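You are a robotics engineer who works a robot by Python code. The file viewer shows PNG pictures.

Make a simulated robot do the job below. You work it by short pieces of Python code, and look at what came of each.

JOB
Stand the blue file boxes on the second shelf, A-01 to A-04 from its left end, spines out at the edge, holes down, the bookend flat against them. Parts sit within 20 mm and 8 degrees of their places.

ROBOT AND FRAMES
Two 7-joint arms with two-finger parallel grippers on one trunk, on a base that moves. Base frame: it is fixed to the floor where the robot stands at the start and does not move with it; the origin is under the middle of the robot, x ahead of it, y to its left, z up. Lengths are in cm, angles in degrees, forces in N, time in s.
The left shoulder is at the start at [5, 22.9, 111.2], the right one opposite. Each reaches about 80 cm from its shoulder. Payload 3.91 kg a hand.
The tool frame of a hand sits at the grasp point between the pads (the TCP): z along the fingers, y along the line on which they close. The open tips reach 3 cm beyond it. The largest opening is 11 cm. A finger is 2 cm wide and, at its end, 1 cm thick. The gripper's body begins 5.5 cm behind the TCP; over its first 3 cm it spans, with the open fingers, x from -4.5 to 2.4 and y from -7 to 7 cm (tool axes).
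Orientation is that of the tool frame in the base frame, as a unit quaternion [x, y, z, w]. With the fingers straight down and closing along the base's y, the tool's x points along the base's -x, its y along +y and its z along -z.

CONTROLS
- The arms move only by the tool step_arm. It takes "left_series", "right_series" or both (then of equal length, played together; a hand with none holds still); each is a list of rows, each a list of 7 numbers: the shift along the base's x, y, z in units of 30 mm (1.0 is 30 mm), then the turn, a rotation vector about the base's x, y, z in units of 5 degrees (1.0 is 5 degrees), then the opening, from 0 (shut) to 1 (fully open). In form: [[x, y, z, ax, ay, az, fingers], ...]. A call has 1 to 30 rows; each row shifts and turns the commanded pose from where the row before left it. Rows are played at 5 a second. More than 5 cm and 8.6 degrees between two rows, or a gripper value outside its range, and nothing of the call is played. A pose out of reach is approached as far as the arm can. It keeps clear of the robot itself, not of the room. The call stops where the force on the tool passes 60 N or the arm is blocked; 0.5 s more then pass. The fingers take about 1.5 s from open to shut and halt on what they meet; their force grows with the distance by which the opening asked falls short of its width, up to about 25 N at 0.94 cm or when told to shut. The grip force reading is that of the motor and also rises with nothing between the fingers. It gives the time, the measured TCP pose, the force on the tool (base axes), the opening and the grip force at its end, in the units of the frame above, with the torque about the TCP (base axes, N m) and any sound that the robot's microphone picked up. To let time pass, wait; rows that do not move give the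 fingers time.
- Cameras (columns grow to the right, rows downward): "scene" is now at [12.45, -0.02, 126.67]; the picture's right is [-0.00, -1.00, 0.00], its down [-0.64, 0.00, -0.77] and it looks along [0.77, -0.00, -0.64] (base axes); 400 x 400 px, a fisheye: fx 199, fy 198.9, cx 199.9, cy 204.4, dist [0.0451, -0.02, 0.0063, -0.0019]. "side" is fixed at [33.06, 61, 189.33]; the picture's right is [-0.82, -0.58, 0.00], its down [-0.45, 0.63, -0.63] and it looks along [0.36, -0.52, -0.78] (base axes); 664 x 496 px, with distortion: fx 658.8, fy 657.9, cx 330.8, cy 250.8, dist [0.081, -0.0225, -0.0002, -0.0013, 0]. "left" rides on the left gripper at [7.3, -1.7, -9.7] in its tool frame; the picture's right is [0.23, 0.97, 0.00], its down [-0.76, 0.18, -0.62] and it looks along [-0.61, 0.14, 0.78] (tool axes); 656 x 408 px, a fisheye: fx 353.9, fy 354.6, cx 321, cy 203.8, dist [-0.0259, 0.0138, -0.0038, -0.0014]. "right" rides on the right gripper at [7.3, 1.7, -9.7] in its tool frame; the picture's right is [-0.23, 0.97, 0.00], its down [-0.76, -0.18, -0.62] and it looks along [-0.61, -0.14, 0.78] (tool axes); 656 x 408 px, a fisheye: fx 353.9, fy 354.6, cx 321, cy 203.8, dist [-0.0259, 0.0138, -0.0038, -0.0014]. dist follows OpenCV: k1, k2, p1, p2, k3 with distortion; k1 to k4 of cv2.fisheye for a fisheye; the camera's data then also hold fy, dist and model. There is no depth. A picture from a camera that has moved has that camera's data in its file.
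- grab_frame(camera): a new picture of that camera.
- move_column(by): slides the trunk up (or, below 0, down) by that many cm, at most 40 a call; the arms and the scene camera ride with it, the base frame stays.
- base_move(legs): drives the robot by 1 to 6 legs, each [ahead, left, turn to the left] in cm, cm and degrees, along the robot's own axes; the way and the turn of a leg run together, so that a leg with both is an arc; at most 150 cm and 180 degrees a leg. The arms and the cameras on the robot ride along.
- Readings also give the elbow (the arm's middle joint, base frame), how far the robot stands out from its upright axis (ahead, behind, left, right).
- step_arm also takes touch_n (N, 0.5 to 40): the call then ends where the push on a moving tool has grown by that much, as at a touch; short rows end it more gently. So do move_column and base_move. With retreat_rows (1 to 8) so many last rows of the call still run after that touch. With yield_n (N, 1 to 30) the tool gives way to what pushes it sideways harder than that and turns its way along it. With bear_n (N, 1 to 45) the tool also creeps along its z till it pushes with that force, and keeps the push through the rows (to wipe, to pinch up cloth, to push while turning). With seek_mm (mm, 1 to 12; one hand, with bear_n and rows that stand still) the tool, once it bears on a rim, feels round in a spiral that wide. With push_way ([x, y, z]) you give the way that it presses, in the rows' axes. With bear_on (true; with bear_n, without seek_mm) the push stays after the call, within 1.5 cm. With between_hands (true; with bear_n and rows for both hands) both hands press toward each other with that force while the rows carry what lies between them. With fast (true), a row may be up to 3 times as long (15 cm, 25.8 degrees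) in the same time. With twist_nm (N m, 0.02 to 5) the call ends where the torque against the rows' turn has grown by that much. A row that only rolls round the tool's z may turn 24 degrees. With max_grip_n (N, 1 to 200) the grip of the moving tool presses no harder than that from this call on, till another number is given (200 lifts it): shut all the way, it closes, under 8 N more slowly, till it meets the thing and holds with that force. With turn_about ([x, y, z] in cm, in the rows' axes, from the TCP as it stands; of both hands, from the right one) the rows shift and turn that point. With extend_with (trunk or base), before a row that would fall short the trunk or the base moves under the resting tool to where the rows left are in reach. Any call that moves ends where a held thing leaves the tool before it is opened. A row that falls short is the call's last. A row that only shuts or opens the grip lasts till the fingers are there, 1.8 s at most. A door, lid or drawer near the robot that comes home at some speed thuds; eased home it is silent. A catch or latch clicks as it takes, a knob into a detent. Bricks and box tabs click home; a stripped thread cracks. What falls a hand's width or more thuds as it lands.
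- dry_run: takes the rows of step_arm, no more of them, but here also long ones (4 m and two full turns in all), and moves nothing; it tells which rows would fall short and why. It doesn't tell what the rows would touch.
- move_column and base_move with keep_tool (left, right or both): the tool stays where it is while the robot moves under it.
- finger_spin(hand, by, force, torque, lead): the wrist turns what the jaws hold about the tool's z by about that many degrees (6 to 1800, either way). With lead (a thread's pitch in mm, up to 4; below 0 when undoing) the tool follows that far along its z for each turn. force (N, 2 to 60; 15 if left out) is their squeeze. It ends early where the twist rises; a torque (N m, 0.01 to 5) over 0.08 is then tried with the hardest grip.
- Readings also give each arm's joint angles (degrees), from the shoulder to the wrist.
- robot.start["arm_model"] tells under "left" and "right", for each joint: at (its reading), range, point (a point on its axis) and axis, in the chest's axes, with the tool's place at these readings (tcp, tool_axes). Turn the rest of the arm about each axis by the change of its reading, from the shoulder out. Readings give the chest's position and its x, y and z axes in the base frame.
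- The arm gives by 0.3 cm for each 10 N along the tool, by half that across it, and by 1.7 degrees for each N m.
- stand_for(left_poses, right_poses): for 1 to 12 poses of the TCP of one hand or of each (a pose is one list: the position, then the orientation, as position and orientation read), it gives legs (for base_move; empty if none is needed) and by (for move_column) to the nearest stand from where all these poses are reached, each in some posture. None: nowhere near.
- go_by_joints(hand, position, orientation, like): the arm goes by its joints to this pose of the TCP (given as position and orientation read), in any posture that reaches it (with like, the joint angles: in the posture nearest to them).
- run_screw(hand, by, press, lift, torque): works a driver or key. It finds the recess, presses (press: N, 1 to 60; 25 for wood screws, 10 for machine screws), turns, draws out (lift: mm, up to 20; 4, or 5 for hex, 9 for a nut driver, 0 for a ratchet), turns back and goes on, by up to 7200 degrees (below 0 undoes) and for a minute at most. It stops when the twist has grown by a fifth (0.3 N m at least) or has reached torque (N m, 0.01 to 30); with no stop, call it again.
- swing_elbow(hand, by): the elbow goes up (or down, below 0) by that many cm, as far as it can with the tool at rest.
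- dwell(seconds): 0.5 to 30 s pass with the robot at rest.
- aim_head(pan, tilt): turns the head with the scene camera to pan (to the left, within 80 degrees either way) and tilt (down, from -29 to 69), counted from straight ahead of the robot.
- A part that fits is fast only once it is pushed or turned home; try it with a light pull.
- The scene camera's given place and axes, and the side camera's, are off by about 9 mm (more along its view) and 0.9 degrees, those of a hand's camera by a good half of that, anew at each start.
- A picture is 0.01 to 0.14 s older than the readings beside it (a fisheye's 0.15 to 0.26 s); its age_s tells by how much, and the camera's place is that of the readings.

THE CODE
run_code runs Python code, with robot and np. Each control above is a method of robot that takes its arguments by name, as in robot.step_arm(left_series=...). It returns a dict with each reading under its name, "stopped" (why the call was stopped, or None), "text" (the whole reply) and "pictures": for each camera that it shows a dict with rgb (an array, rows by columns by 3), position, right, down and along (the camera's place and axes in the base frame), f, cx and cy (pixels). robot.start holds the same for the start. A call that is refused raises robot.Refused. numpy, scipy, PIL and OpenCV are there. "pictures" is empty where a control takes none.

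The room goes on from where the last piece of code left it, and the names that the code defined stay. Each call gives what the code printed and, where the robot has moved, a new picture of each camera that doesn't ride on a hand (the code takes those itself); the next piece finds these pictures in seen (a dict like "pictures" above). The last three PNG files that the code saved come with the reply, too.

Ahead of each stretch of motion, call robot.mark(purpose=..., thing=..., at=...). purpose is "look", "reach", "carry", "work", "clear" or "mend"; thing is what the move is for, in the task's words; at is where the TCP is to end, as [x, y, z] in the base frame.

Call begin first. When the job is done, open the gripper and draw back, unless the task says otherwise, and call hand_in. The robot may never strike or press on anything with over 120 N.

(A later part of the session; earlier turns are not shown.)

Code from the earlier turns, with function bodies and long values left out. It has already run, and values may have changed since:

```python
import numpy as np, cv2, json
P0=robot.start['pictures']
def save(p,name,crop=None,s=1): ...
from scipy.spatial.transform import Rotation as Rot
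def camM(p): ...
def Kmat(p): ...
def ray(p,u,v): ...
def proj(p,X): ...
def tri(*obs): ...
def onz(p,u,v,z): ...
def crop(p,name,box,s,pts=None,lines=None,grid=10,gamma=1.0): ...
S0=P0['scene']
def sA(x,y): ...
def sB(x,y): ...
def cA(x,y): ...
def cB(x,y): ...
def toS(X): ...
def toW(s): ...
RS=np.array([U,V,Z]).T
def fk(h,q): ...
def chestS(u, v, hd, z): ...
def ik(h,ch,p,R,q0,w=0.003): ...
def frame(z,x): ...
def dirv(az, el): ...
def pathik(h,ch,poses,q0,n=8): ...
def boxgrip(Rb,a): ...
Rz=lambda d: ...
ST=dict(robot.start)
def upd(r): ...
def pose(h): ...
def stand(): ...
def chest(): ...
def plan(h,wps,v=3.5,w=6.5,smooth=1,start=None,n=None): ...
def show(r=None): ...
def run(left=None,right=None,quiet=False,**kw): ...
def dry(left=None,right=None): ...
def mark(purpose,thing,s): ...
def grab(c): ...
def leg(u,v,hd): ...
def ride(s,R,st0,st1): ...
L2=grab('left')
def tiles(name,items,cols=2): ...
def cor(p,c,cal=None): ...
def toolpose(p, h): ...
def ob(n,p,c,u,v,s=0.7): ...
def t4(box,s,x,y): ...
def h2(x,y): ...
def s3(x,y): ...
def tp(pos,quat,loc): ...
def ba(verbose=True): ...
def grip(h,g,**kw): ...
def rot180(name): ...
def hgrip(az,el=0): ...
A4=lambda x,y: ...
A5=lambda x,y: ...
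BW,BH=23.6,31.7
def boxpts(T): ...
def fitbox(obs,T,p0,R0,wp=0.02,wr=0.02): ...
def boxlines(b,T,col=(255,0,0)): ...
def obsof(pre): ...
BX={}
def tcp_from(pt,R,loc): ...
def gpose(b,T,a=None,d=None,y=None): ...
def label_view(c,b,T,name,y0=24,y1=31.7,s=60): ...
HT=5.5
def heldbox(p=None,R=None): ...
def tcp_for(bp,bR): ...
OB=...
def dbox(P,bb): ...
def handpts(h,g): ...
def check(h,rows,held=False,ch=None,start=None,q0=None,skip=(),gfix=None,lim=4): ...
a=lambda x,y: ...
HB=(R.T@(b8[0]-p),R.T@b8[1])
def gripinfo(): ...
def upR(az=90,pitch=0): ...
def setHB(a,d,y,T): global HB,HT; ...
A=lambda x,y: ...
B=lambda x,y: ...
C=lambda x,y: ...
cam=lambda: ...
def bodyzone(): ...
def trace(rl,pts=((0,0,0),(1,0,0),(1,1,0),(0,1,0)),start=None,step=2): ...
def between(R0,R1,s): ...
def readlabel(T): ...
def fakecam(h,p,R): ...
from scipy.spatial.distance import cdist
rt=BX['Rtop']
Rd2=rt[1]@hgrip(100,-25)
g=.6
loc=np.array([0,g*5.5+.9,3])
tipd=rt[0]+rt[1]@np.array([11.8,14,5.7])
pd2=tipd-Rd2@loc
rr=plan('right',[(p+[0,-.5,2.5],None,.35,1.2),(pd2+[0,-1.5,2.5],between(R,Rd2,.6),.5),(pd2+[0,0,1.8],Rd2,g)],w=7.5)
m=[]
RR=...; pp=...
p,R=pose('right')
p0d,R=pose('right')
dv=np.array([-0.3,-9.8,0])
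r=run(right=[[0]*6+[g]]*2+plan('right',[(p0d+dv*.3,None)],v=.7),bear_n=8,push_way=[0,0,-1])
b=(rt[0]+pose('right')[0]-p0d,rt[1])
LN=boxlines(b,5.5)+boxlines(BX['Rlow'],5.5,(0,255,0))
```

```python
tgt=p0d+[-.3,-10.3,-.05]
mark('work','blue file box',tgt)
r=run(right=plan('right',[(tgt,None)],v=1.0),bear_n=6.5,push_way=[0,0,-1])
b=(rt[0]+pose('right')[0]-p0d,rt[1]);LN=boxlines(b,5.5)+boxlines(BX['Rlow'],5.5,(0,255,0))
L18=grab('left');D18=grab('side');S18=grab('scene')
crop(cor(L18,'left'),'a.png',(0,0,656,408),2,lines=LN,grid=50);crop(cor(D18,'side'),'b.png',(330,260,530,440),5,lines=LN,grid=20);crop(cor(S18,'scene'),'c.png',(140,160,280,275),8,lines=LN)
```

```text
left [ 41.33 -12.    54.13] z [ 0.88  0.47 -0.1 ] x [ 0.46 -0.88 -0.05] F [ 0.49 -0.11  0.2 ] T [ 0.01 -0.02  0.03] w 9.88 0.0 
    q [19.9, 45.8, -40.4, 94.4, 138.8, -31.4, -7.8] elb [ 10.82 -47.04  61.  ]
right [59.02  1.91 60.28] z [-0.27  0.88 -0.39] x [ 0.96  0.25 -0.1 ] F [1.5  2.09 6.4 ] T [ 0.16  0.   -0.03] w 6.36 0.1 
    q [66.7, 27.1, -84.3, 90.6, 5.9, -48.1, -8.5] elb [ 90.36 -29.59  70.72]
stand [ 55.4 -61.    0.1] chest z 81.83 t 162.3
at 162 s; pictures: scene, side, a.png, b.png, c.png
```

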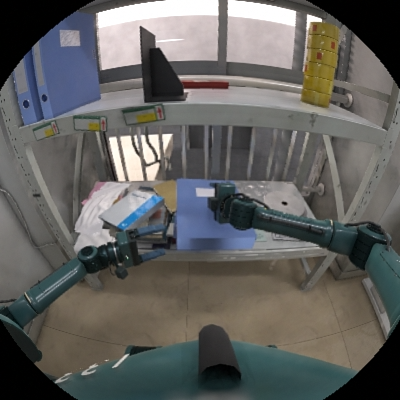

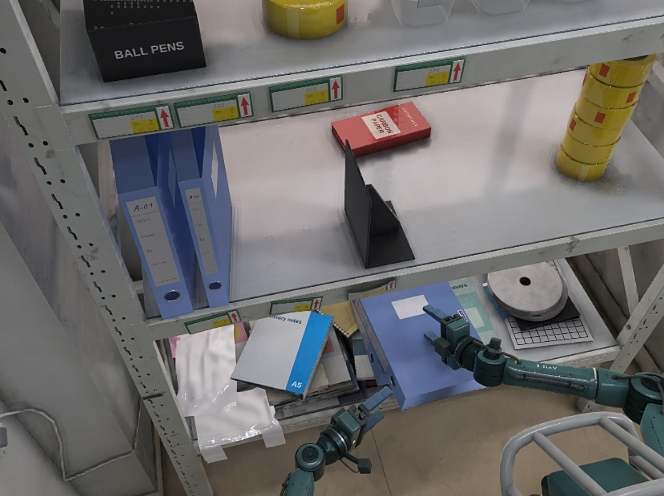

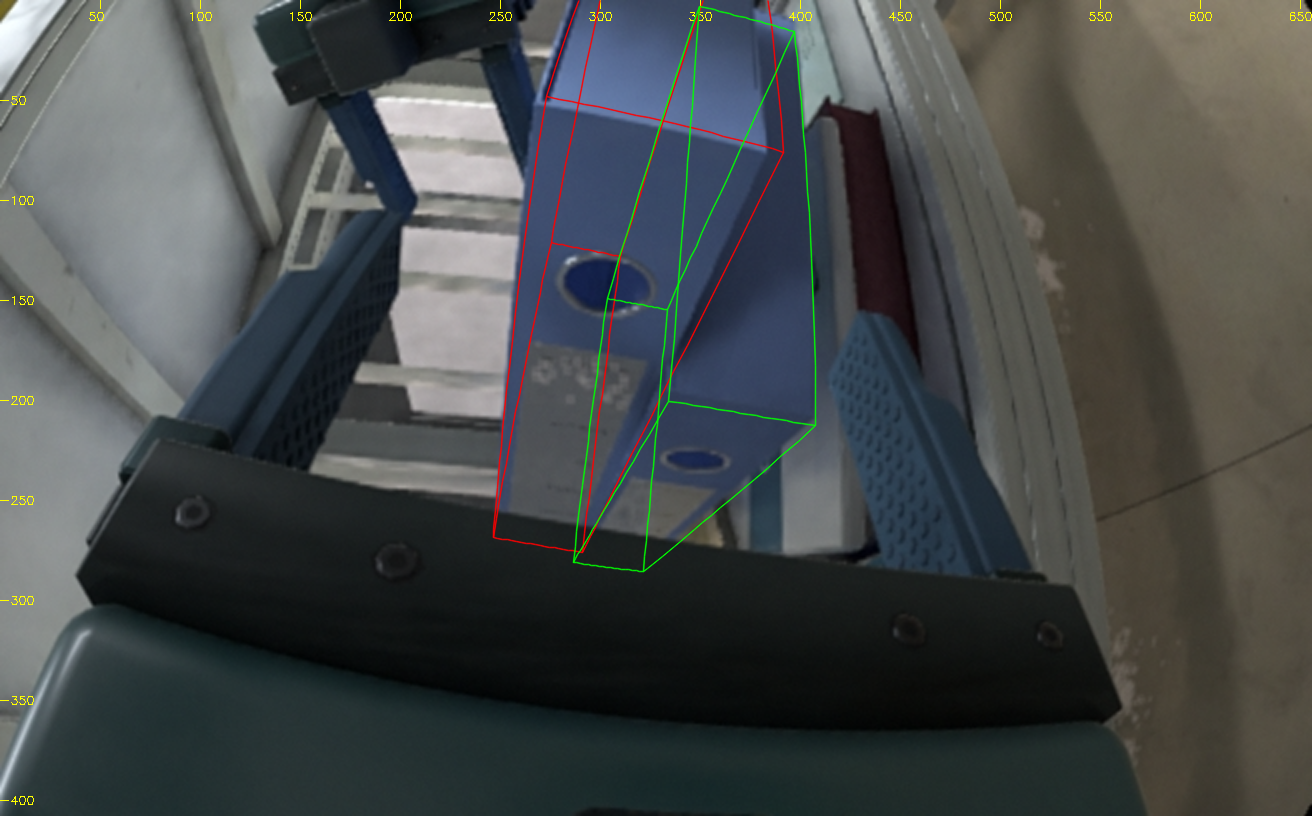

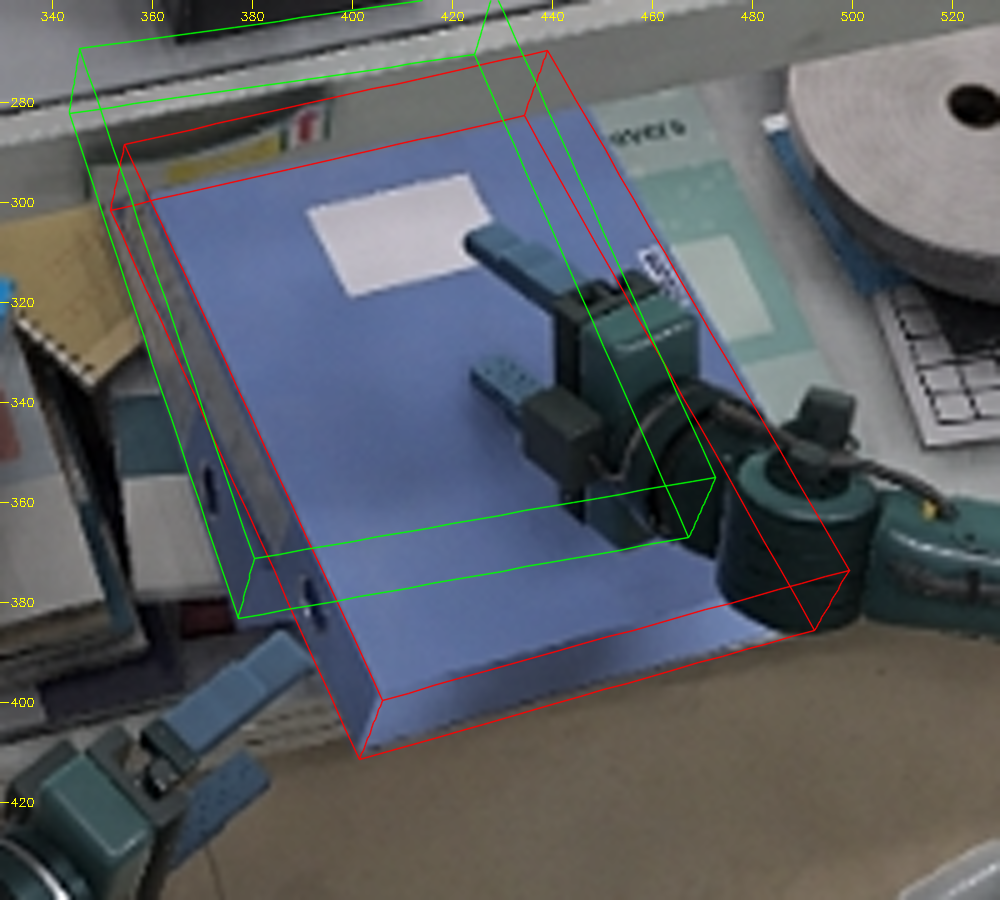

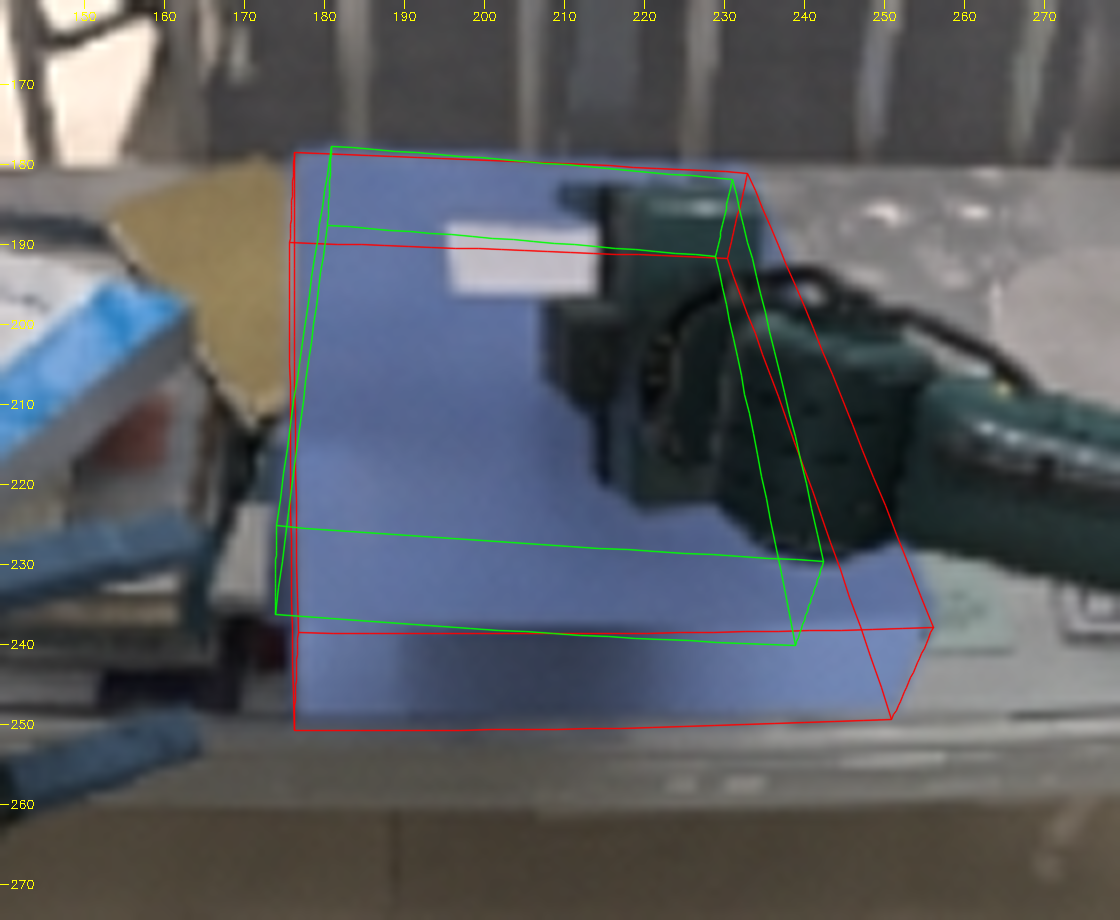

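```python
cL=cor(L18,'left');cD=cor(D18,'side');cS=cor(S18,'scene')
d=lambda x,y:t4((330,260),5,x,y);a=lambda x,y:t4((140,160),8,x,y)
b18=fitbox([('FL top',cL,*h2(536,102)),('FL bot',cL,*h2(767,151)),('hole',cL,*h2(606,285)),('FL bot',cD,*d(361,753)),('hole',cD,*d(314,604)),('BL top',cS,*a(293,152)),('FL bot',cS,*a(293,717)),('FR bot',cS,*a(893,706)),('FR top',cS,*a(934,612))],5.5,*b)
pg,Rg=gpose(b18,5.5,22,2.3,6.2)
for k in [(-1,2.7,3),(-1,4.5,3),(-1,5.5,0)]: print(k,pg+Rg@np.array(k))
rl=plan('left',[(pg-5*Rg[:,2],Rg,.85,1.4),(pg,Rg,.78,1.0)]);d_=dry(left=rl);check('left',rl,skip=('body','stackR'))
H=handpts('left',.8)@Rg.T+pg;pr,Rr=pose('right');print('hands apart',cdist(H,handpts('right',.6)@Rr.T+pr).min())
mark('reach','blue file box',pg)
r=run(left=rl,touch_n=4,quiet=True)
if not r['stopped']: r=grip('left',0)
setHB(22,2.3,6.2,5.5);LN=boxlines(heldbox(),5.5)
crop(cor(grab('left'),'left'),'a.png',(0,0,656,408),2,lines=LN,grid=50)
```

```text
box [ 47.59 -11.88  51.08] X [ 0.99  0.1  -0.1 ] Y [-0.1   0.99 -0.  ] res [-0.7 -0.7  0.8 -0.   0.2  1.4  0.3 -0.6  0.6 -0.9  0.6 -0.2  0.9  0.3  0.6  0.2  0.5  0.2]
(-1, 2.7, 3) [51.43 -3.2  50.64]
(-1, 4.5, 3) [51.24 -3.22 48.85]
(-1, 5.5, 0) [48.5  -4.63 48.14]
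12 rows: every row is in reach
ik err 0.00 q [ 32.  29. -46.  79. 128. -30.  -1.] elb [ 18. -40.  59.] wr [ 33. -14.  55.] {}
hands apart 3.414657670322847
left [49.35 -5.42 53.63] z [ 0.88  0.47 -0.1 ] x [ 0.47 -0.88 -0.04] F [-1.83 -0.79 -0.3 ] T [-0.01 -0.07  0.04] w 5.49 24.9 
    q [32.7, 30.3, -48.1, 79.5, 131.1, -29.0, -2.8] elb [ 17.78 -40.13  59.42]
right [59.1   1.9  60.23] z [-0.28  0.88 -0.39] x [ 0.96  0.26 -0.1 ] F [1.79 1.15 7.3 ] T [ 0.1  -0.04  0.01] w 6.36 0.2 
    q [66.8, 27.3, -84.3, 90.9, 6.1, -48.2, -8.7] elb [ 90.38 -29.52  70.89]
stand [ 55.4 -61.    0.1] chest z 81.83 t 168.4
at 168 s; pictures: scene, side, a.png
```

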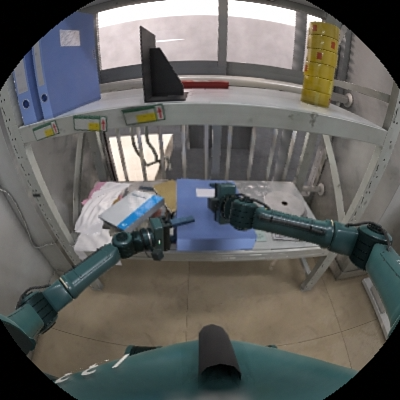

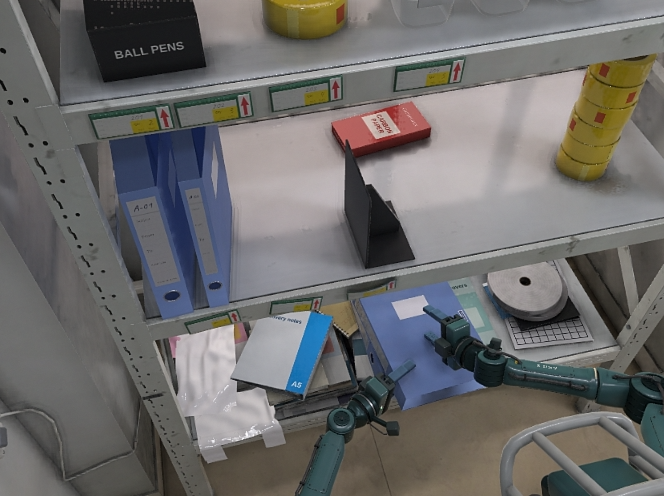

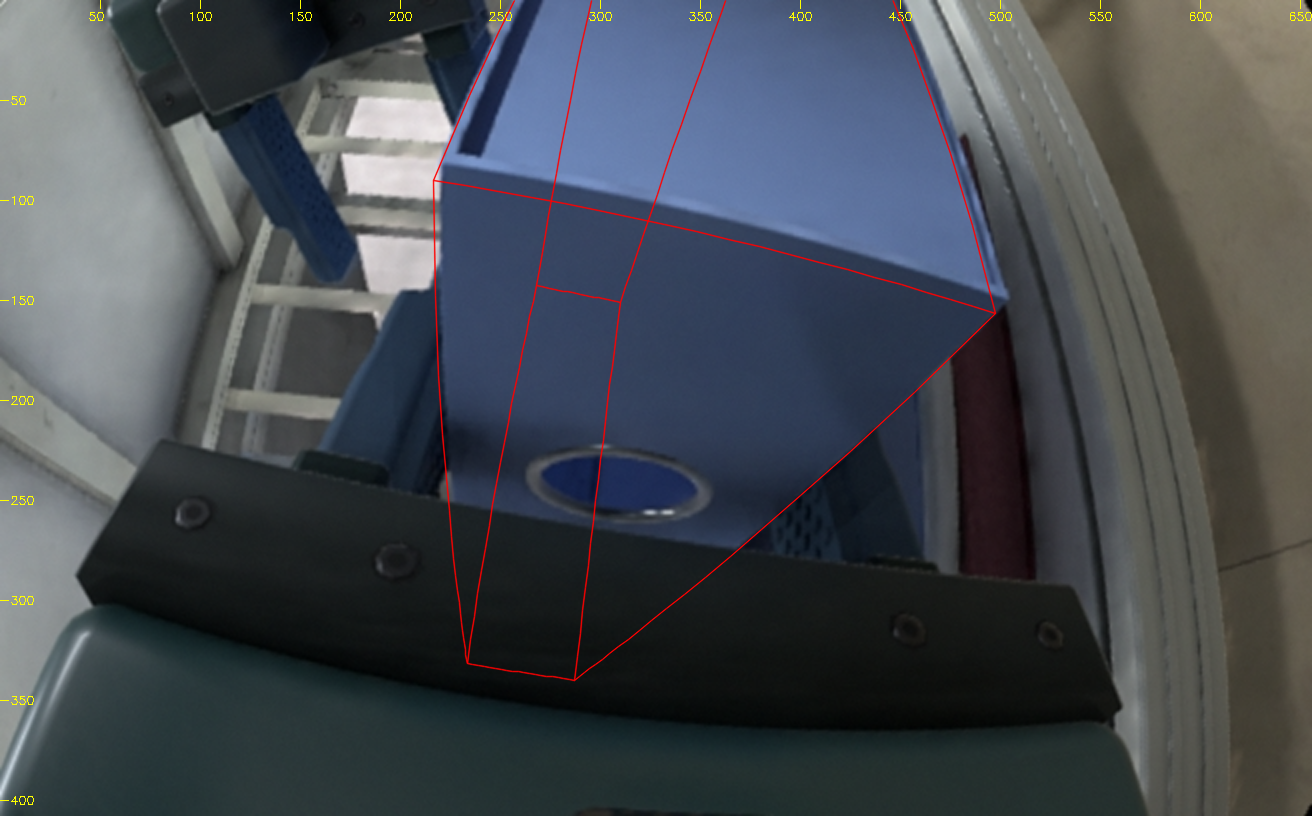

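```python
setHB(22,2.35,6.3,5.5)
OB['stackR']=([45,-2,38],[69,31,51.5])
p,R=pose('left');Ru=upR(70)@HB[1].T;pr,Rr=pose('right')
Rlev=Rz(5)@Rot.from_euler('xy',[3,-1],degrees=True).as_matrix()@HB[1].T
wl=[(p+[-1,-1.5,3],between(R,Rlev,.5),0,1.1),([40,-15,57.5],Rlev,0,2.4),([28,-25,58],between(Rlev,Ru,.2),0),([18,-34,58.5],between(Rlev,Ru,.55),0),([17,-30.5,62.5],Ru,0)]
rl=plan('left',wl,v=3,w=6.8);q,e=check('left',rl,True,lim=5);trace(rl)
parkR=np.array([73,-12,67.5])
rr=plan('right',[(pr+[1,-.5,3.5],None,None,1.4),(pr+[6,-4,7.5],None,None,2.5),(parkR,None,None,2.5)]);check('right',rr,skip=('body',))
rl2=[[0]*7]*4+rl;rr2=rr+[[0]*6+[rr[-1][6]]]*(len(rl2)-len(rr));d_=dry(left=rl2,right=rr2)
def poses(h,rows):
    pp,RR=pose(h);out=[]
    for rw in rows:
        pp=pp+np.array(rw[:3])*3@RS;RR=Rot.from_rotvec(np.radians(np.array(rw[3:6])*5@RS)).as_matrix()@RR;out.append((pp,RR))
    return out
G0=np.array([[x,y,z] for x in np.linspace(0,BW,16) for y in np.linspace(0,BH,20) for z in (0,5.5)])
print([round(cdist(G0@heldbox(*a_)[1].T+heldbox(*a_)[0],handpts('right',.6)@b_[1].T+b_[0]).min(),1) for a_,b_ in zip(poses('left',rl2),poses('right',rr2))][:16])
```

```text
ik err 0.01 q [-27.  -1.  47. 117. 130. -61. -94.] elb [ 32. -69.  54.] wr [ 11. -47.  55.] {('hand', 'stackR'): (np.float64(1.3), 0), ('fore', 'cart'): (np.float64(1.5), 16), ('fore', 'body'): (np.float64(-1.2), 27), ('upper', 'cart'): (np.float64(1.0), 16), ('upper', 'body'): (np.float64(-2.4), 0), ('box', 'beam2'): (np.float64(3.5), 23), ('box', 'stackR'): (np.float64(-2.2), 0)}
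0 [array([ 47., -12.,  51.]), array([ 71., -10.,  49.]), array([67., 22., 49.]), array([44., 19., 51.])]
2 [array([ 47., -13.,  53.]), array([ 70., -10.,  51.]), array([67., 21., 52.]), array([44., 19., 53.])]
4 [array([ 45., -15.,  54.]), array([ 69., -12.,  53.]), array([66., 19., 54.]), array([42., 17., 55.])]
6 [array([ 42., -18.,  54.]), array([ 65., -16.,  54.]), array([62., 16., 55.]), array([39., 14., 55.])]
8 [array([ 38., -21.,  54.]), array([ 62., -19.,  54.]), array([59., 13., 56.]), array([35., 10., 56.])]
10 [array([ 34., -25.,  54.]), array([ 58., -21.,  53.]), array([53., 10., 58.]), array([30.,  6., 59.])]
12 [array([ 30., -28.,  54.]), array([ 53., -23.,  52.]), array([47.,  7., 60.]), array([24.,  2., 62.])]
14 [array([ 26., -31.,  54.]), array([ 48., -24.,  50.]), array([40.,  4., 62.]), array([18., -3., 65.])]
16 [array([ 22., -34.,  53.]), array([ 43., -23.,  48.]), array([34.,  2., 66.]), array([13., -9., 70.])]
18 [array([ 18., -37.,  53.]), array([ 37., -23.,  47.]), array([27., -2., 69.]), array([  9., -16.,  75.])]
20 [array([ 16., -37.,  53.]), array([ 32., -20.,  48.]), array([24., -4., 74.]), array([  8., -21.,  79.])]
22 [array([ 15., -35.,  54.]), array([ 29., -16.,  50.]), array([22., -5., 79.]), array([  9., -24.,  83.])]
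24 [array([ 15., -33.,  55.]), array([ 25., -13.,  53.]), array([22., -7., 84.]), array([ 11., -28.,  86.])]
26 [array([ 14., -32.,  56.]), array([ 22., -10.,  56.]), array([22., -9., 87.]), array([ 13., -31.,  88.])]
min radius 35.5
ik err 0.00 q [ 68.  65. -82. 133.  13. -53.  -9.] elb [105. -42.  77.] wr [ 78. -29.  75.] {('hand', 'stackR'): (np.float64(3.8), 0)}
32 rows: every row is in reach
[np.float64(0.1), np.float64(1.1), np.float64(2.5), np.float64(3.8), np.float64(4.9), np.float64(5.4), np.float64(5.2), np.float64(4.4), np.float64(3.8), np.float64(3.8), np.float64(5.7), np.float64(8.1), np.float64(9.7), np.float64(11.5), np.float64(13.8), np.float64(16.2)]
at 168 s; pictures: scene, side
```

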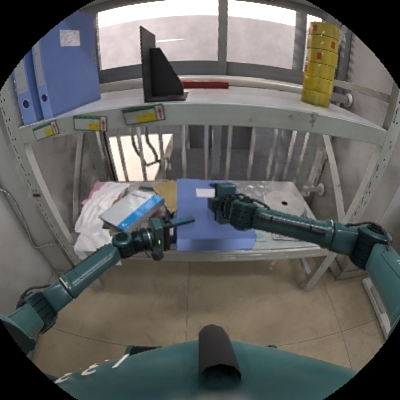

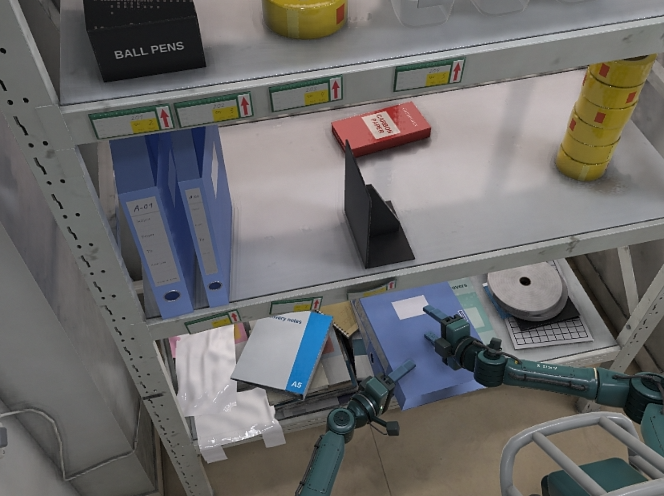

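```python
c0=cor(S0,'scene')
print('cart foot',onz(c0,*s3(270,1015),0),onz(cor(L2,'left'),*h2(1195,32),0),onz(cor(P0['left'],'left'),770/1.5,47/1.5,0))
for az,m1,m2,fin in [(62,[30,-22,58.5],[20,-30.5,58],[16,-29.5,62]),(58,[31,-21,58.5],[21,-29.5,57.5],[15,-28.5,62]),(62,[33,-21,58.5],[23,-30,57.5],[17,-30,61.5])]:
    Ru=upR(az)@HB[1].T
    wl=[(p+[-1,-1.5,3.3],between(R,Rlev,.5),0,1.1),([41,-14,58],Rlev,0,2.4),(m1,between(Rlev,Ru,.2),0),(m2,between(Rlev,Ru,.58),0),(fin,Ru,0)]
    rl=plan('left',wl,v=3,w=6.8);q,e=check('left',rl,True,lim=8,skip=('body','stackR'));trace(rl,step=0)
```

```text
cart foot [  7.87 -78.56   0.  ] [-29.86 -75.72   0.  ] [ 15.44 -77.06   0.  ]
ik err 0.01 q [-25.   7.  46. 111. 134. -67. -93.] elb [ 27. -68.  54.] wr [  8. -45.  55.] {('hand', 'pileL'): (np.float64(6.3), 0), ('fore', 'cart'): (np.float64(3.3), 17), ('upper', 'cart'): (np.float64(2.8), 17), ('box', 'beam2'): (np.float64(2.8), 22), ('box', 'pileL'): (np.float64(5.0), 0)}
min radius 37.4
ik err 0.01 q [-23.  11.  45. 106. 135. -69. -92.] elb [ 25. -67.  54.] wr [  6. -43.  55.] {('hand', 'pileL'): (np.float64(6.3), 0), ('fore', 'cart'): (np.float64(4.1), 16), ('upper', 'cart'): (np.float64(3.6), 16), ('box', 'beam2'): (np.float64(2.5), 22), ('box', 'pileL'): (np.float64(5.0), 0)}
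min radius 37.8
ik err 0.01 q [-27.   6.  44. 112. 135. -66. -95.] elb [ 28. -69.  54.] wr [  9. -46.  54.] {('hand', 'pileL'): (np.float64(6.3), 0), ('fore', 'cart'): (np.float64(3.5), 16), ('upper', 'cart'): (np.float64(3.0), 16), ('box', 'beam2'): (np.float64(3.3), 22), ('box', 'pileL'): (np.float64(5.0), 0)}
min radius 37.2
at 168 s; pictures: none, as the robot has not moved
```

```python
cl=cor(P0['left'],'left');cr=cor(P0['right'],'right')
print('foot',tri((cl,770/1.5,47/1.5),(cr,963/1.5,(624-612)/1.5)))
def vplane(c,pts):
    n=np.cross(ray(c,*pts[0]),ray(c,*pts[1]));return n/np.linalg.norm(n),c['position']
n1,o1=vplane(c0,[s3(268,1015),s3(30,845)]);n2,o2_=vplane(cl,[(785/1.5,54/1.5),(980/1.5,172/1.5)])
for z in (0,30,60):
    print(z,np.linalg.solve(np.array([n1[:2],n2[:2]]),[n1@o1-n1[2]*z,n2@o2_-n2[2]*z]))
for uv in [(15.4,-77),(12,-78)]:
    print(uv,[(z,(proj(c0,[*uv,z])[0]*3).round()) for z in (0,20,60,70,80)])
crop(c0,'a.png',(0,190,120,380),6,grid=20,lines=[([15.4,-77,0],[15.4,-77,80])])
```

```text
foot (array([ 14.35, -77.7 ,  -2.18]), array([0.23, 0.23]))
0 [ 19.97 -72.91]
30 [ 19.21 -74.32]
60 [ 18.45 -75.72]
(15.4, -77) [(0, array([ 293., 1036.])), (20, array([ 249., 1010.])), (60, array([121., 918.])), (70, array([ 78., 882.])), (80, array([ 30., 836.]))]
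(12, -78) [(0, array([ 281., 1027.])), (20, array([236., 999.])), (60, array([109., 904.])), (70, array([ 67., 867.])), (80, array([ 20., 821.]))]
at 168 s; pictures: a.png
```

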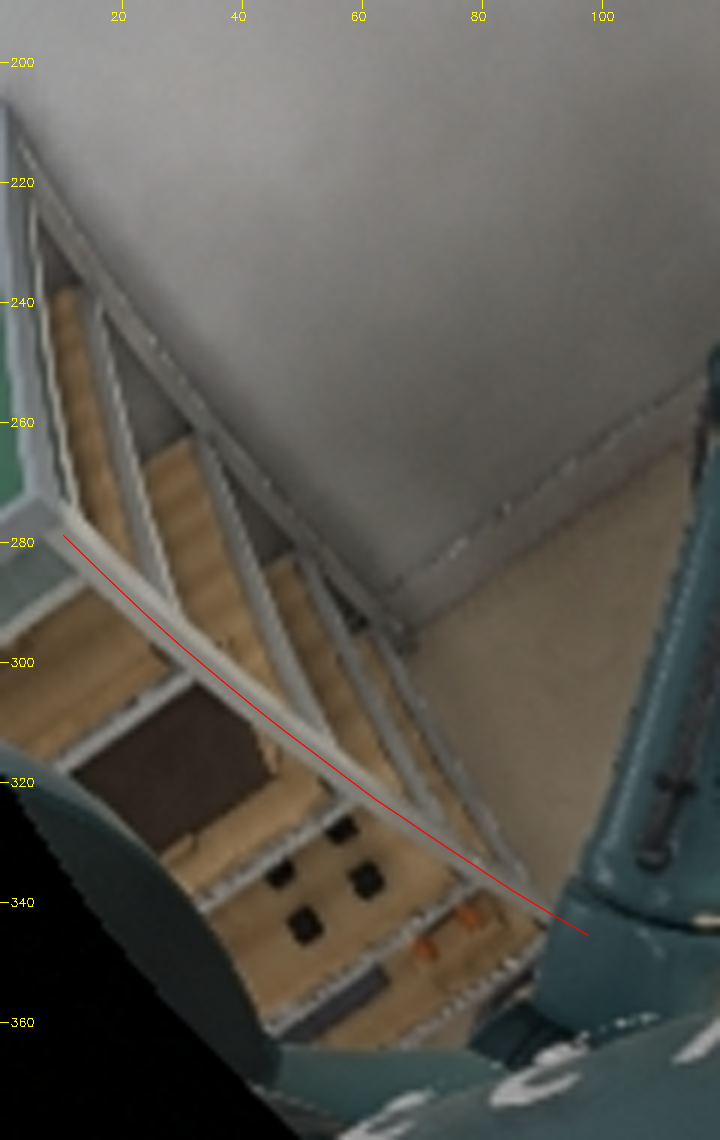

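```python
OB['cart']=([-31,-130,0],[17,-75.5,84])
import time
def evalpath(wl,start=None,q0=None,ch=None,stride=3):
    rl=plan('left',wl,v=3,w=6.8,start=start);pp,RR=start or pose('left');q=np.array(q0 if q0 is not None else ST['left_joint angles']);ch=ch or chest();u,v,h=stand()
    G=np.array([[x,y,z] for x in np.linspace(0,BW,7) for y in np.linspace(0,BH,9) for z in (0,HT)]);m=dict(cart=99,beam=99,rad=99,up=99,body=99);E=[]
    for i,rw in enumerate(rl):
        pp=pp+np.array(rw[:3])*3@RS;RR=Rot.from_rotvec(np.radians(np.array(rw[3:6])*5@RS)).as_matrix()@RR;b=heldbox(pp,RR);P=G@b[1].T+b[0]
        m['beam']=min(m['beam'],dbox(P,OB['beam2']));m['up']=min(m['up'],dbox(P,OB['upL']));m['body']=min(m['body'],dbox(P,OB['body']));m['rad']=min(m['rad'],np.hypot(P[:,0]-u,P[:,1]-v).min()-29.5)
        if i%stride==0 or i==len(rl)-1:
            q,e,pts=ik('left',ch,pp,RR,q,0.01);m['cart']=min(m['cart'],dbox(pts[3:4],OB['cart'])-5.5);E.append(pts[3].round(0))
    return {k:round(float(x),1) for k,x in m.items()},len(rl),E
t0=time.time()
for az,m1,s1,m2,s2,fin in [(45,[33,-20,58.5],.25,[24,-26,57],.6,[17,-25,61]),(40,[34,-20,58.5],.25,[25,-25,57],.6,[18,-23.5,61]),(50,[36,-21,58.5],.25,[29,-27,57],.6,[22,-27,61]),(35,[33,-19,58.5],.25,[23,-24,57],.6,[15,-22,61]),(60,[38,-22,58.5],.25,[31,-29,57],.6,[24,-29,61])]:
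    Ru=upR(az)@HB[1].T
    wl=[(p+[-1,-1.5,3.3],between(R,Rlev,.5),0,1.1),([43,-13,58],Rlev,0,2.4),(m1,between(Rlev,Ru,s1),0),(m2,between(Rlev,Ru,s2),0),(fin,Ru,0)]
    m,n,E=evalpath(wl);print(az,m,n,E[3:]);d_=dry(left=plan('left',wl,v=3,w=6.8))
print(time.time()-t0)
```

```text
45 {'cart': 3.2, 'beam': 1.5, 'rad': 8.8, 'up': 18.1, 'body': 9.8} 24 [array([ 11., -54.,  60.]), array([ 12., -61.,  59.]), array([ 15., -66.,  58.]), array([ 18., -67.,  56.]), array([ 19., -65.,  55.]), array([ 20., -63.,  54.])]
24 rows: every row is in reach
40 {'cart': 4.6, 'beam': 1.2, 'rad': 8.5, 'up': 19.0, 'body': 9.9} 23 [array([ 11., -54.,  59.]), array([ 12., -62.,  59.]), array([ 16., -65.,  57.]), array([ 17., -65.,  56.]), array([ 18., -62.,  55.]), array([ 18., -61.,  55.])]
23 rows: every row is in reach
50 {'cart': 0.8, 'beam': 2.1, 'rad': 7.0, 'up': 22.6, 'body': 7.0} 23 [array([ 11., -56.,  59.]), array([ 13., -64.,  59.]), array([ 18., -69.,  57.]), array([ 22., -70.,  56.]), array([ 24., -68.,  54.]), array([ 24., -68.,  54.])]
23 rows: every row is in reach
35 {'cart': 6.6, 'beam': 1.0, 'rad': 9.4, 'up': 17.0, 'body': 11.4} 23 [array([ 11., -54.,  59.]), array([ 12., -60.,  59.]), array([ 14., -63.,  57.]), array([ 15., -62.,  56.]), array([ 16., -58.,  56.]), array([ 16., -58.,  56.])]
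23 rows: every row is in reach
60 {'cart': -1.2, 'beam': 2.7, 'rad': 4.9, 'up': 24.4, 'body': 4.1} 24 [array([ 11., -55.,  60.]), array([ 13., -65.,  59.]), array([ 19., -72.,  58.]), array([ 24., -73.,  57.]), array([ 28., -72.,  55.]), array([ 29., -71.,  55.])]
24 rows: every row is in reach
4.489126682281494
at 168 s; pictures: scene, side
```

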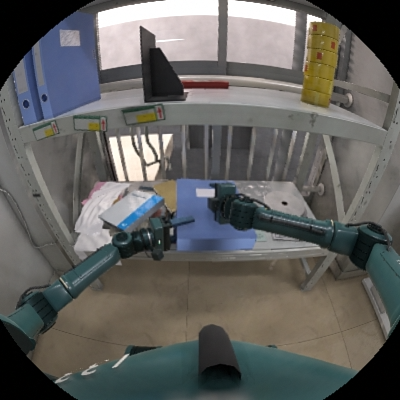

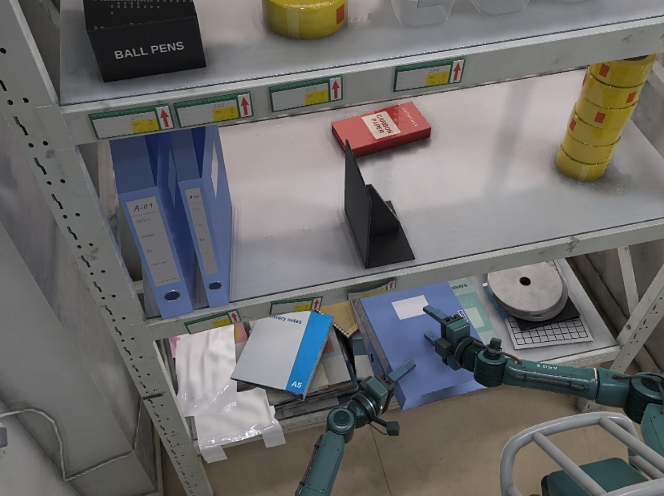

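```python
for az,m1,s1,m2,s2,fin in [(45,[33,-20,57.5],.25,[23,-24.5,54],.6,[15,-26,54]),(40,[33,-19.5,57.5],.25,[22,-23.5,54],.6,[14,-24.5,54]),(50,[32,-19.5,57.5],.22,[21,-24,53.5],.58,[13,-27,53])]:
    Ru=upR(az)@HB[1].T
    wl=[(p+[-1,-1.5,3.3],between(R,Rlev,.5),0,1.1),([43,-13,58],Rlev,0,2.4),(m1,between(Rlev,Ru,s1),0),(m2,between(Rlev,Ru,s2),0),(fin,Ru,0)]
    m,n,E=evalpath(wl);print(az,m,n,E[3:]);rl=plan('left',wl,v=3,w=6.8);d_=dry(left=rl);q,e=check('left',rl,True,lim=6,skip=('body','stackR'))
    b=heldbox(*e);print('max v',(G0@b[1].T+b[0])[:,1].max())
```

```text
45 {'cart': 5.0, 'beam': 6.1, 'rad': 9.1, 'up': 16.8, 'body': 10.8} 24 [array([ 11., -54.,  59.]), array([ 12., -61.,  59.]), array([ 15., -65.,  57.]), array([ 18., -65.,  56.]), array([ 19., -63.,  55.]), array([ 19., -62.,  54.])]
24 rows: every row is in reach
ik err 0.01 q [ -14.   20.   34.   81.  138.  -85. -102.] elb [ 20. -62.  54.] wr [  3. -38.  47.] {('fore', 'cart'): (np.float64(5.3), 16), ('upper', 'cart'): (np.float64(4.8), 16), ('box', 'pileL'): (np.float64(5.0), 0)}
max v -9.029437251522854
40 {'cart': 6.9, 'beam': 5.9, 'rad': 9.4, 'up': 15.7, 'body': 11.4} 24 [array([ 11., -53.,  59.]), array([ 12., -60.,  59.]), array([ 15., -63.,  57.]), array([ 16., -63.,  56.]), array([ 17., -61.,  55.]), array([ 17., -60.,  55.])]
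24 rows: every row is in reach
ik err 0.01 q [  -9.   25.   31.   73.  139.  -90. -101.] elb [ 18. -59.  54.] wr [  1. -36.  47.] {('box', 'beam2'): (np.float64(5.9), 21), ('box', 'pileL'): (np.float64(5.0), 0)}
max v -8.734141075583828
50 {'cart': 4.7, 'beam': 6.8, 'rad': 9.8, 'up': 14.1, 'body': 11.6} 25 [array([ 11., -53.,  60.]), array([ 11., -60.,  60.]), array([ 14., -64.,  58.]), array([ 17., -65.,  56.]), array([ 19., -64.,  55.]), array([ 20., -63.,  54.])]
25 rows: every row is in reach
ik err 0.01 q [ -15.   19.   38.   79.  138.  -85. -104.] elb [ 21. -62.  54.] wr [  2. -41.  46.] {('fore', 'cart'): (np.float64(5.4), 17), ('upper', 'cart'): (np.float64(4.9), 17), ('box', 'pileL'): (np.float64(5.0), 0)}
max v -8.953889657083746
at 168 s; pictures: scene, side
```

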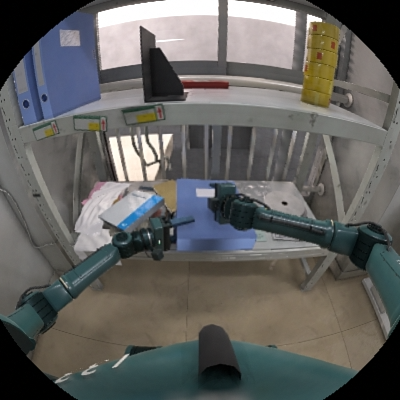

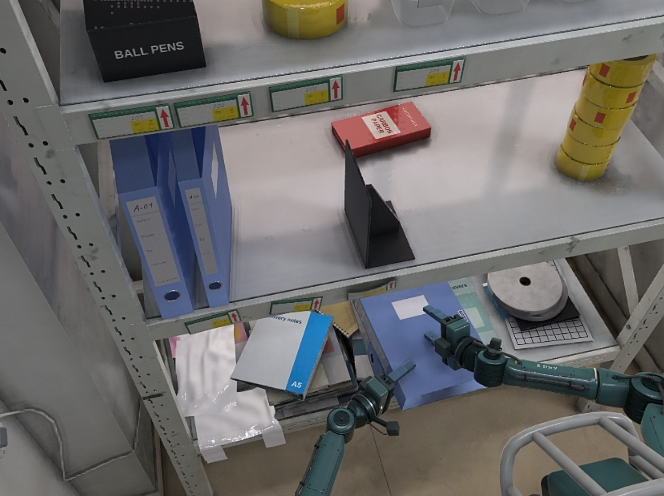

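```python
az,m1,s1,m2,s2,fin=(40,[33,-19.5,57.5],.25,[22,-23.5,54],.6,[14,-24.5,55])
Ru=upR(az)@HB[1].T
wl=[(p+[-1,-1.5,3.3],between(R,Rlev,.5),0,1.1),([43,-13,58],Rlev,0,2.4),(m1,between(Rlev,Ru,s1),0),(m2,between(Rlev,Ru,s2),0),(fin,Ru,0)]
rl=plan('left',wl,v=3,w=6.8);rl2=[[0]*7]*4+rl;k=17
rr2=(rr+[[0]*6+[rr[-1][6]]]*20)[:k];print(len(rr))
mark('carry','blue file box',fin)
r=run(left=rl2[:k],right=rr2)
el=toS(ST['left_elbow']);print('cart clearance',dbox(el[None],OB['cart'])-5.5)
if not r['stopped'] and el[1]>-65.5:
    r=run(left=rl2[k:])
    crop(cor(grab('scene'),'scene'),'a.png',(0,100,260,400),4,lines=boxlines(heldbox(),5.5),grid=20)
```

```text
13
left [ 31.79 -19.88  56.99] z [0.83 0.56 0.09] x [ 0.53 -0.7  -0.47] F [-1.01 -0.21 -1.8 ] T [-0.21  0.16 -0.02] w 5.48 24.8 
    q [-14.6, 41.4, -1.3, 105.2, 140.6, -46.2, -39.0] elb [ 11.81 -60.04  58.98]
right [ 73.09 -12.09  67.21] z [-0.27  0.88 -0.4 ] x [ 0.96  0.25 -0.1 ] F [ 0.09 -0.72 -0.5 ] T [-0.04 -0.01  0.03] w 6.51 0.1 
    q [67.7, 65.1, -81.7, 132.8, 12.8, -52.8, -9.3] elb [105.32 -41.89  76.58]
stand [ 55.4 -61.    0.1] chest z 81.8 t 172.4
cart clearance 9.95846279613582
left [ 14.15 -24.43  54.76] z [0.71 0.6  0.37] x [ 0.28  0.24 -0.93] F [-0.18  0.51 -1.5 ] T [-0.15  0.16  0.01] w 5.48 25.2 
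    q [-11.8, 27.5, 28.4, 75.7, 142.9, -86.8, -102.5] elb [ 17.   -59.78  54.82]
right [ 73.08 -12.1   67.21] z [-0.27  0.88 -0.4 ] x [ 0.96  0.25 -0.1 ] F [-0.3  0.8  0. ] T [ 0.01 -0.02 -0.02] w 6.51 0.2 
    q [67.8, 65.1, -81.7, 132.8, 12.9, -52.8, -9.3] elb [105.32 -41.89  76.58]
stand [ 55.4 -61.    0.1] chest z 81.88 t 175.0
at 175 s; pictures: scene, side, a.png
```

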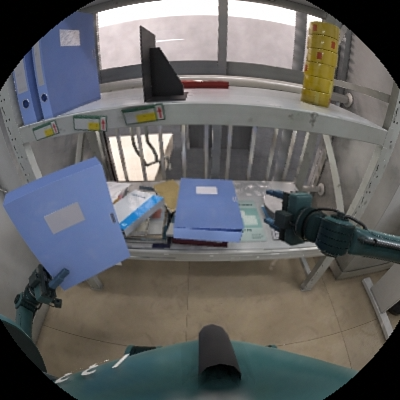

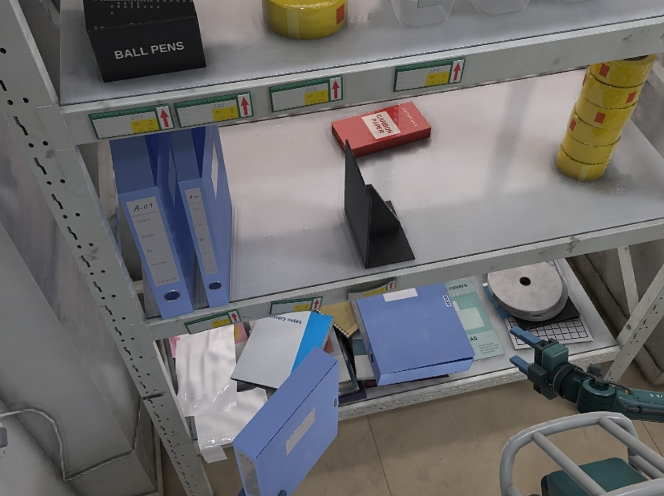

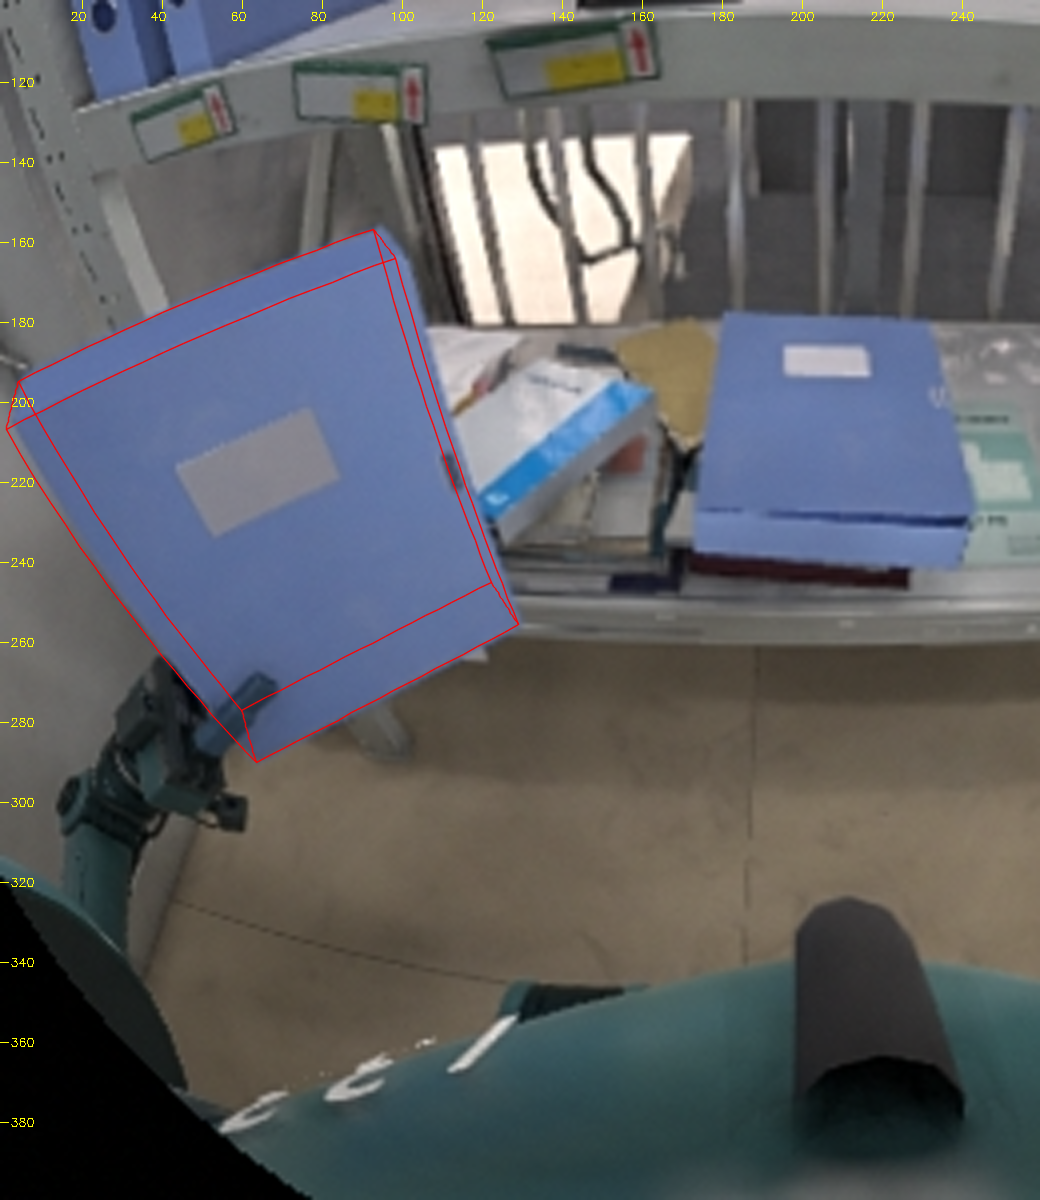

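```python
pre=np.array([20,-26,100.]);mark('carry','blue file box',pre)
r=upd(robot.move_column(by=37));show(r);assert not r['stopped']
Ru=upR(80)@HB[1].T;p,R=pose('left')
rl=plan('left',[([16,-26.5,98],between(R,Ru,.4),0),(pre,Ru,0)],v=2,w=5.5);d_=dry(left=rl);q,e=check('left',rl,True,lim=5,skip=('body',))
if 'every row' in d_['text']:
    r=run(left=rl);c19=readlabel(5.5)
    crop(c19,'c.png',(180,140,380,470),3.5,lines=boxlines(heldbox(),5.5),grid=20)
```

```text
left [ 14.21 -24.37  91.82] z [0.71 0.6  0.37] x [ 0.28  0.23 -0.93] F [-1.31  0.45 -2.8 ] T [-0.12  0.15  0.03] w 5.48 24.9 
    q [-12.3, 28.2, 27.6, 76.0, 143.9, -86.1, -102.9] elb [ 16.67 -60.05  92.06]
right [ 72.96 -12.14 104.21] z [-0.28  0.88 -0.4 ] x [ 0.96  0.26 -0.1 ] F [-0.76 -0.65  0.2 ] T [ 0.04  0.   -0.01] w 6.51 0.1 
    q [68.3, 65.0, -82.0, 132.8, 13.2, -52.9, -9.3] elb [105.15 -41.53 113.48]
stand [ 55.4 -61.    0.1] chest z 118.62 t 180.1
10 rows: every row is in reach
ik err 0.01 q [ -27.   -3.   35.  123.  126.  -42. -102.] elb [ 33. -69.  90.] wr [ 17. -43.  93.] {('box', 'beam2'): (np.float64(3.1), 6), ('box', 'A2'): (np.float64(4.3), 9)}
left [ 20.02 -26.09 100.13] z [0.16 0.91 0.37] x [ 0.07  0.37 -0.93] F [-0.47 -0.67 -2.1 ] T [-0.19  0.06  0.  ] w 5.48 24.7 
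    q [-29.5, -0.1, 32.6, 123.3, 131.5, -38.7, -106.1] elb [ 31.31 -69.94  90.97]
right [ 72.95 -12.13 104.25] z [-0.28  0.88 -0.4 ] x [ 0.96  0.26 -0.1 ] F [ 0.22  0.05 -0.4 ] T [-0.02 -0.01  0.  ] w 6.51 0.2 
    q [68.1, 65.0, -82.1, 132.7, 12.8, -52.8, -9.1] elb [105.17 -41.64 113.86]
stand [ 55.4 -61.    0.1] chest z 118.81 t 182.5
at 183 s; pictures: scene, side, a.png, b.png, c.png
```

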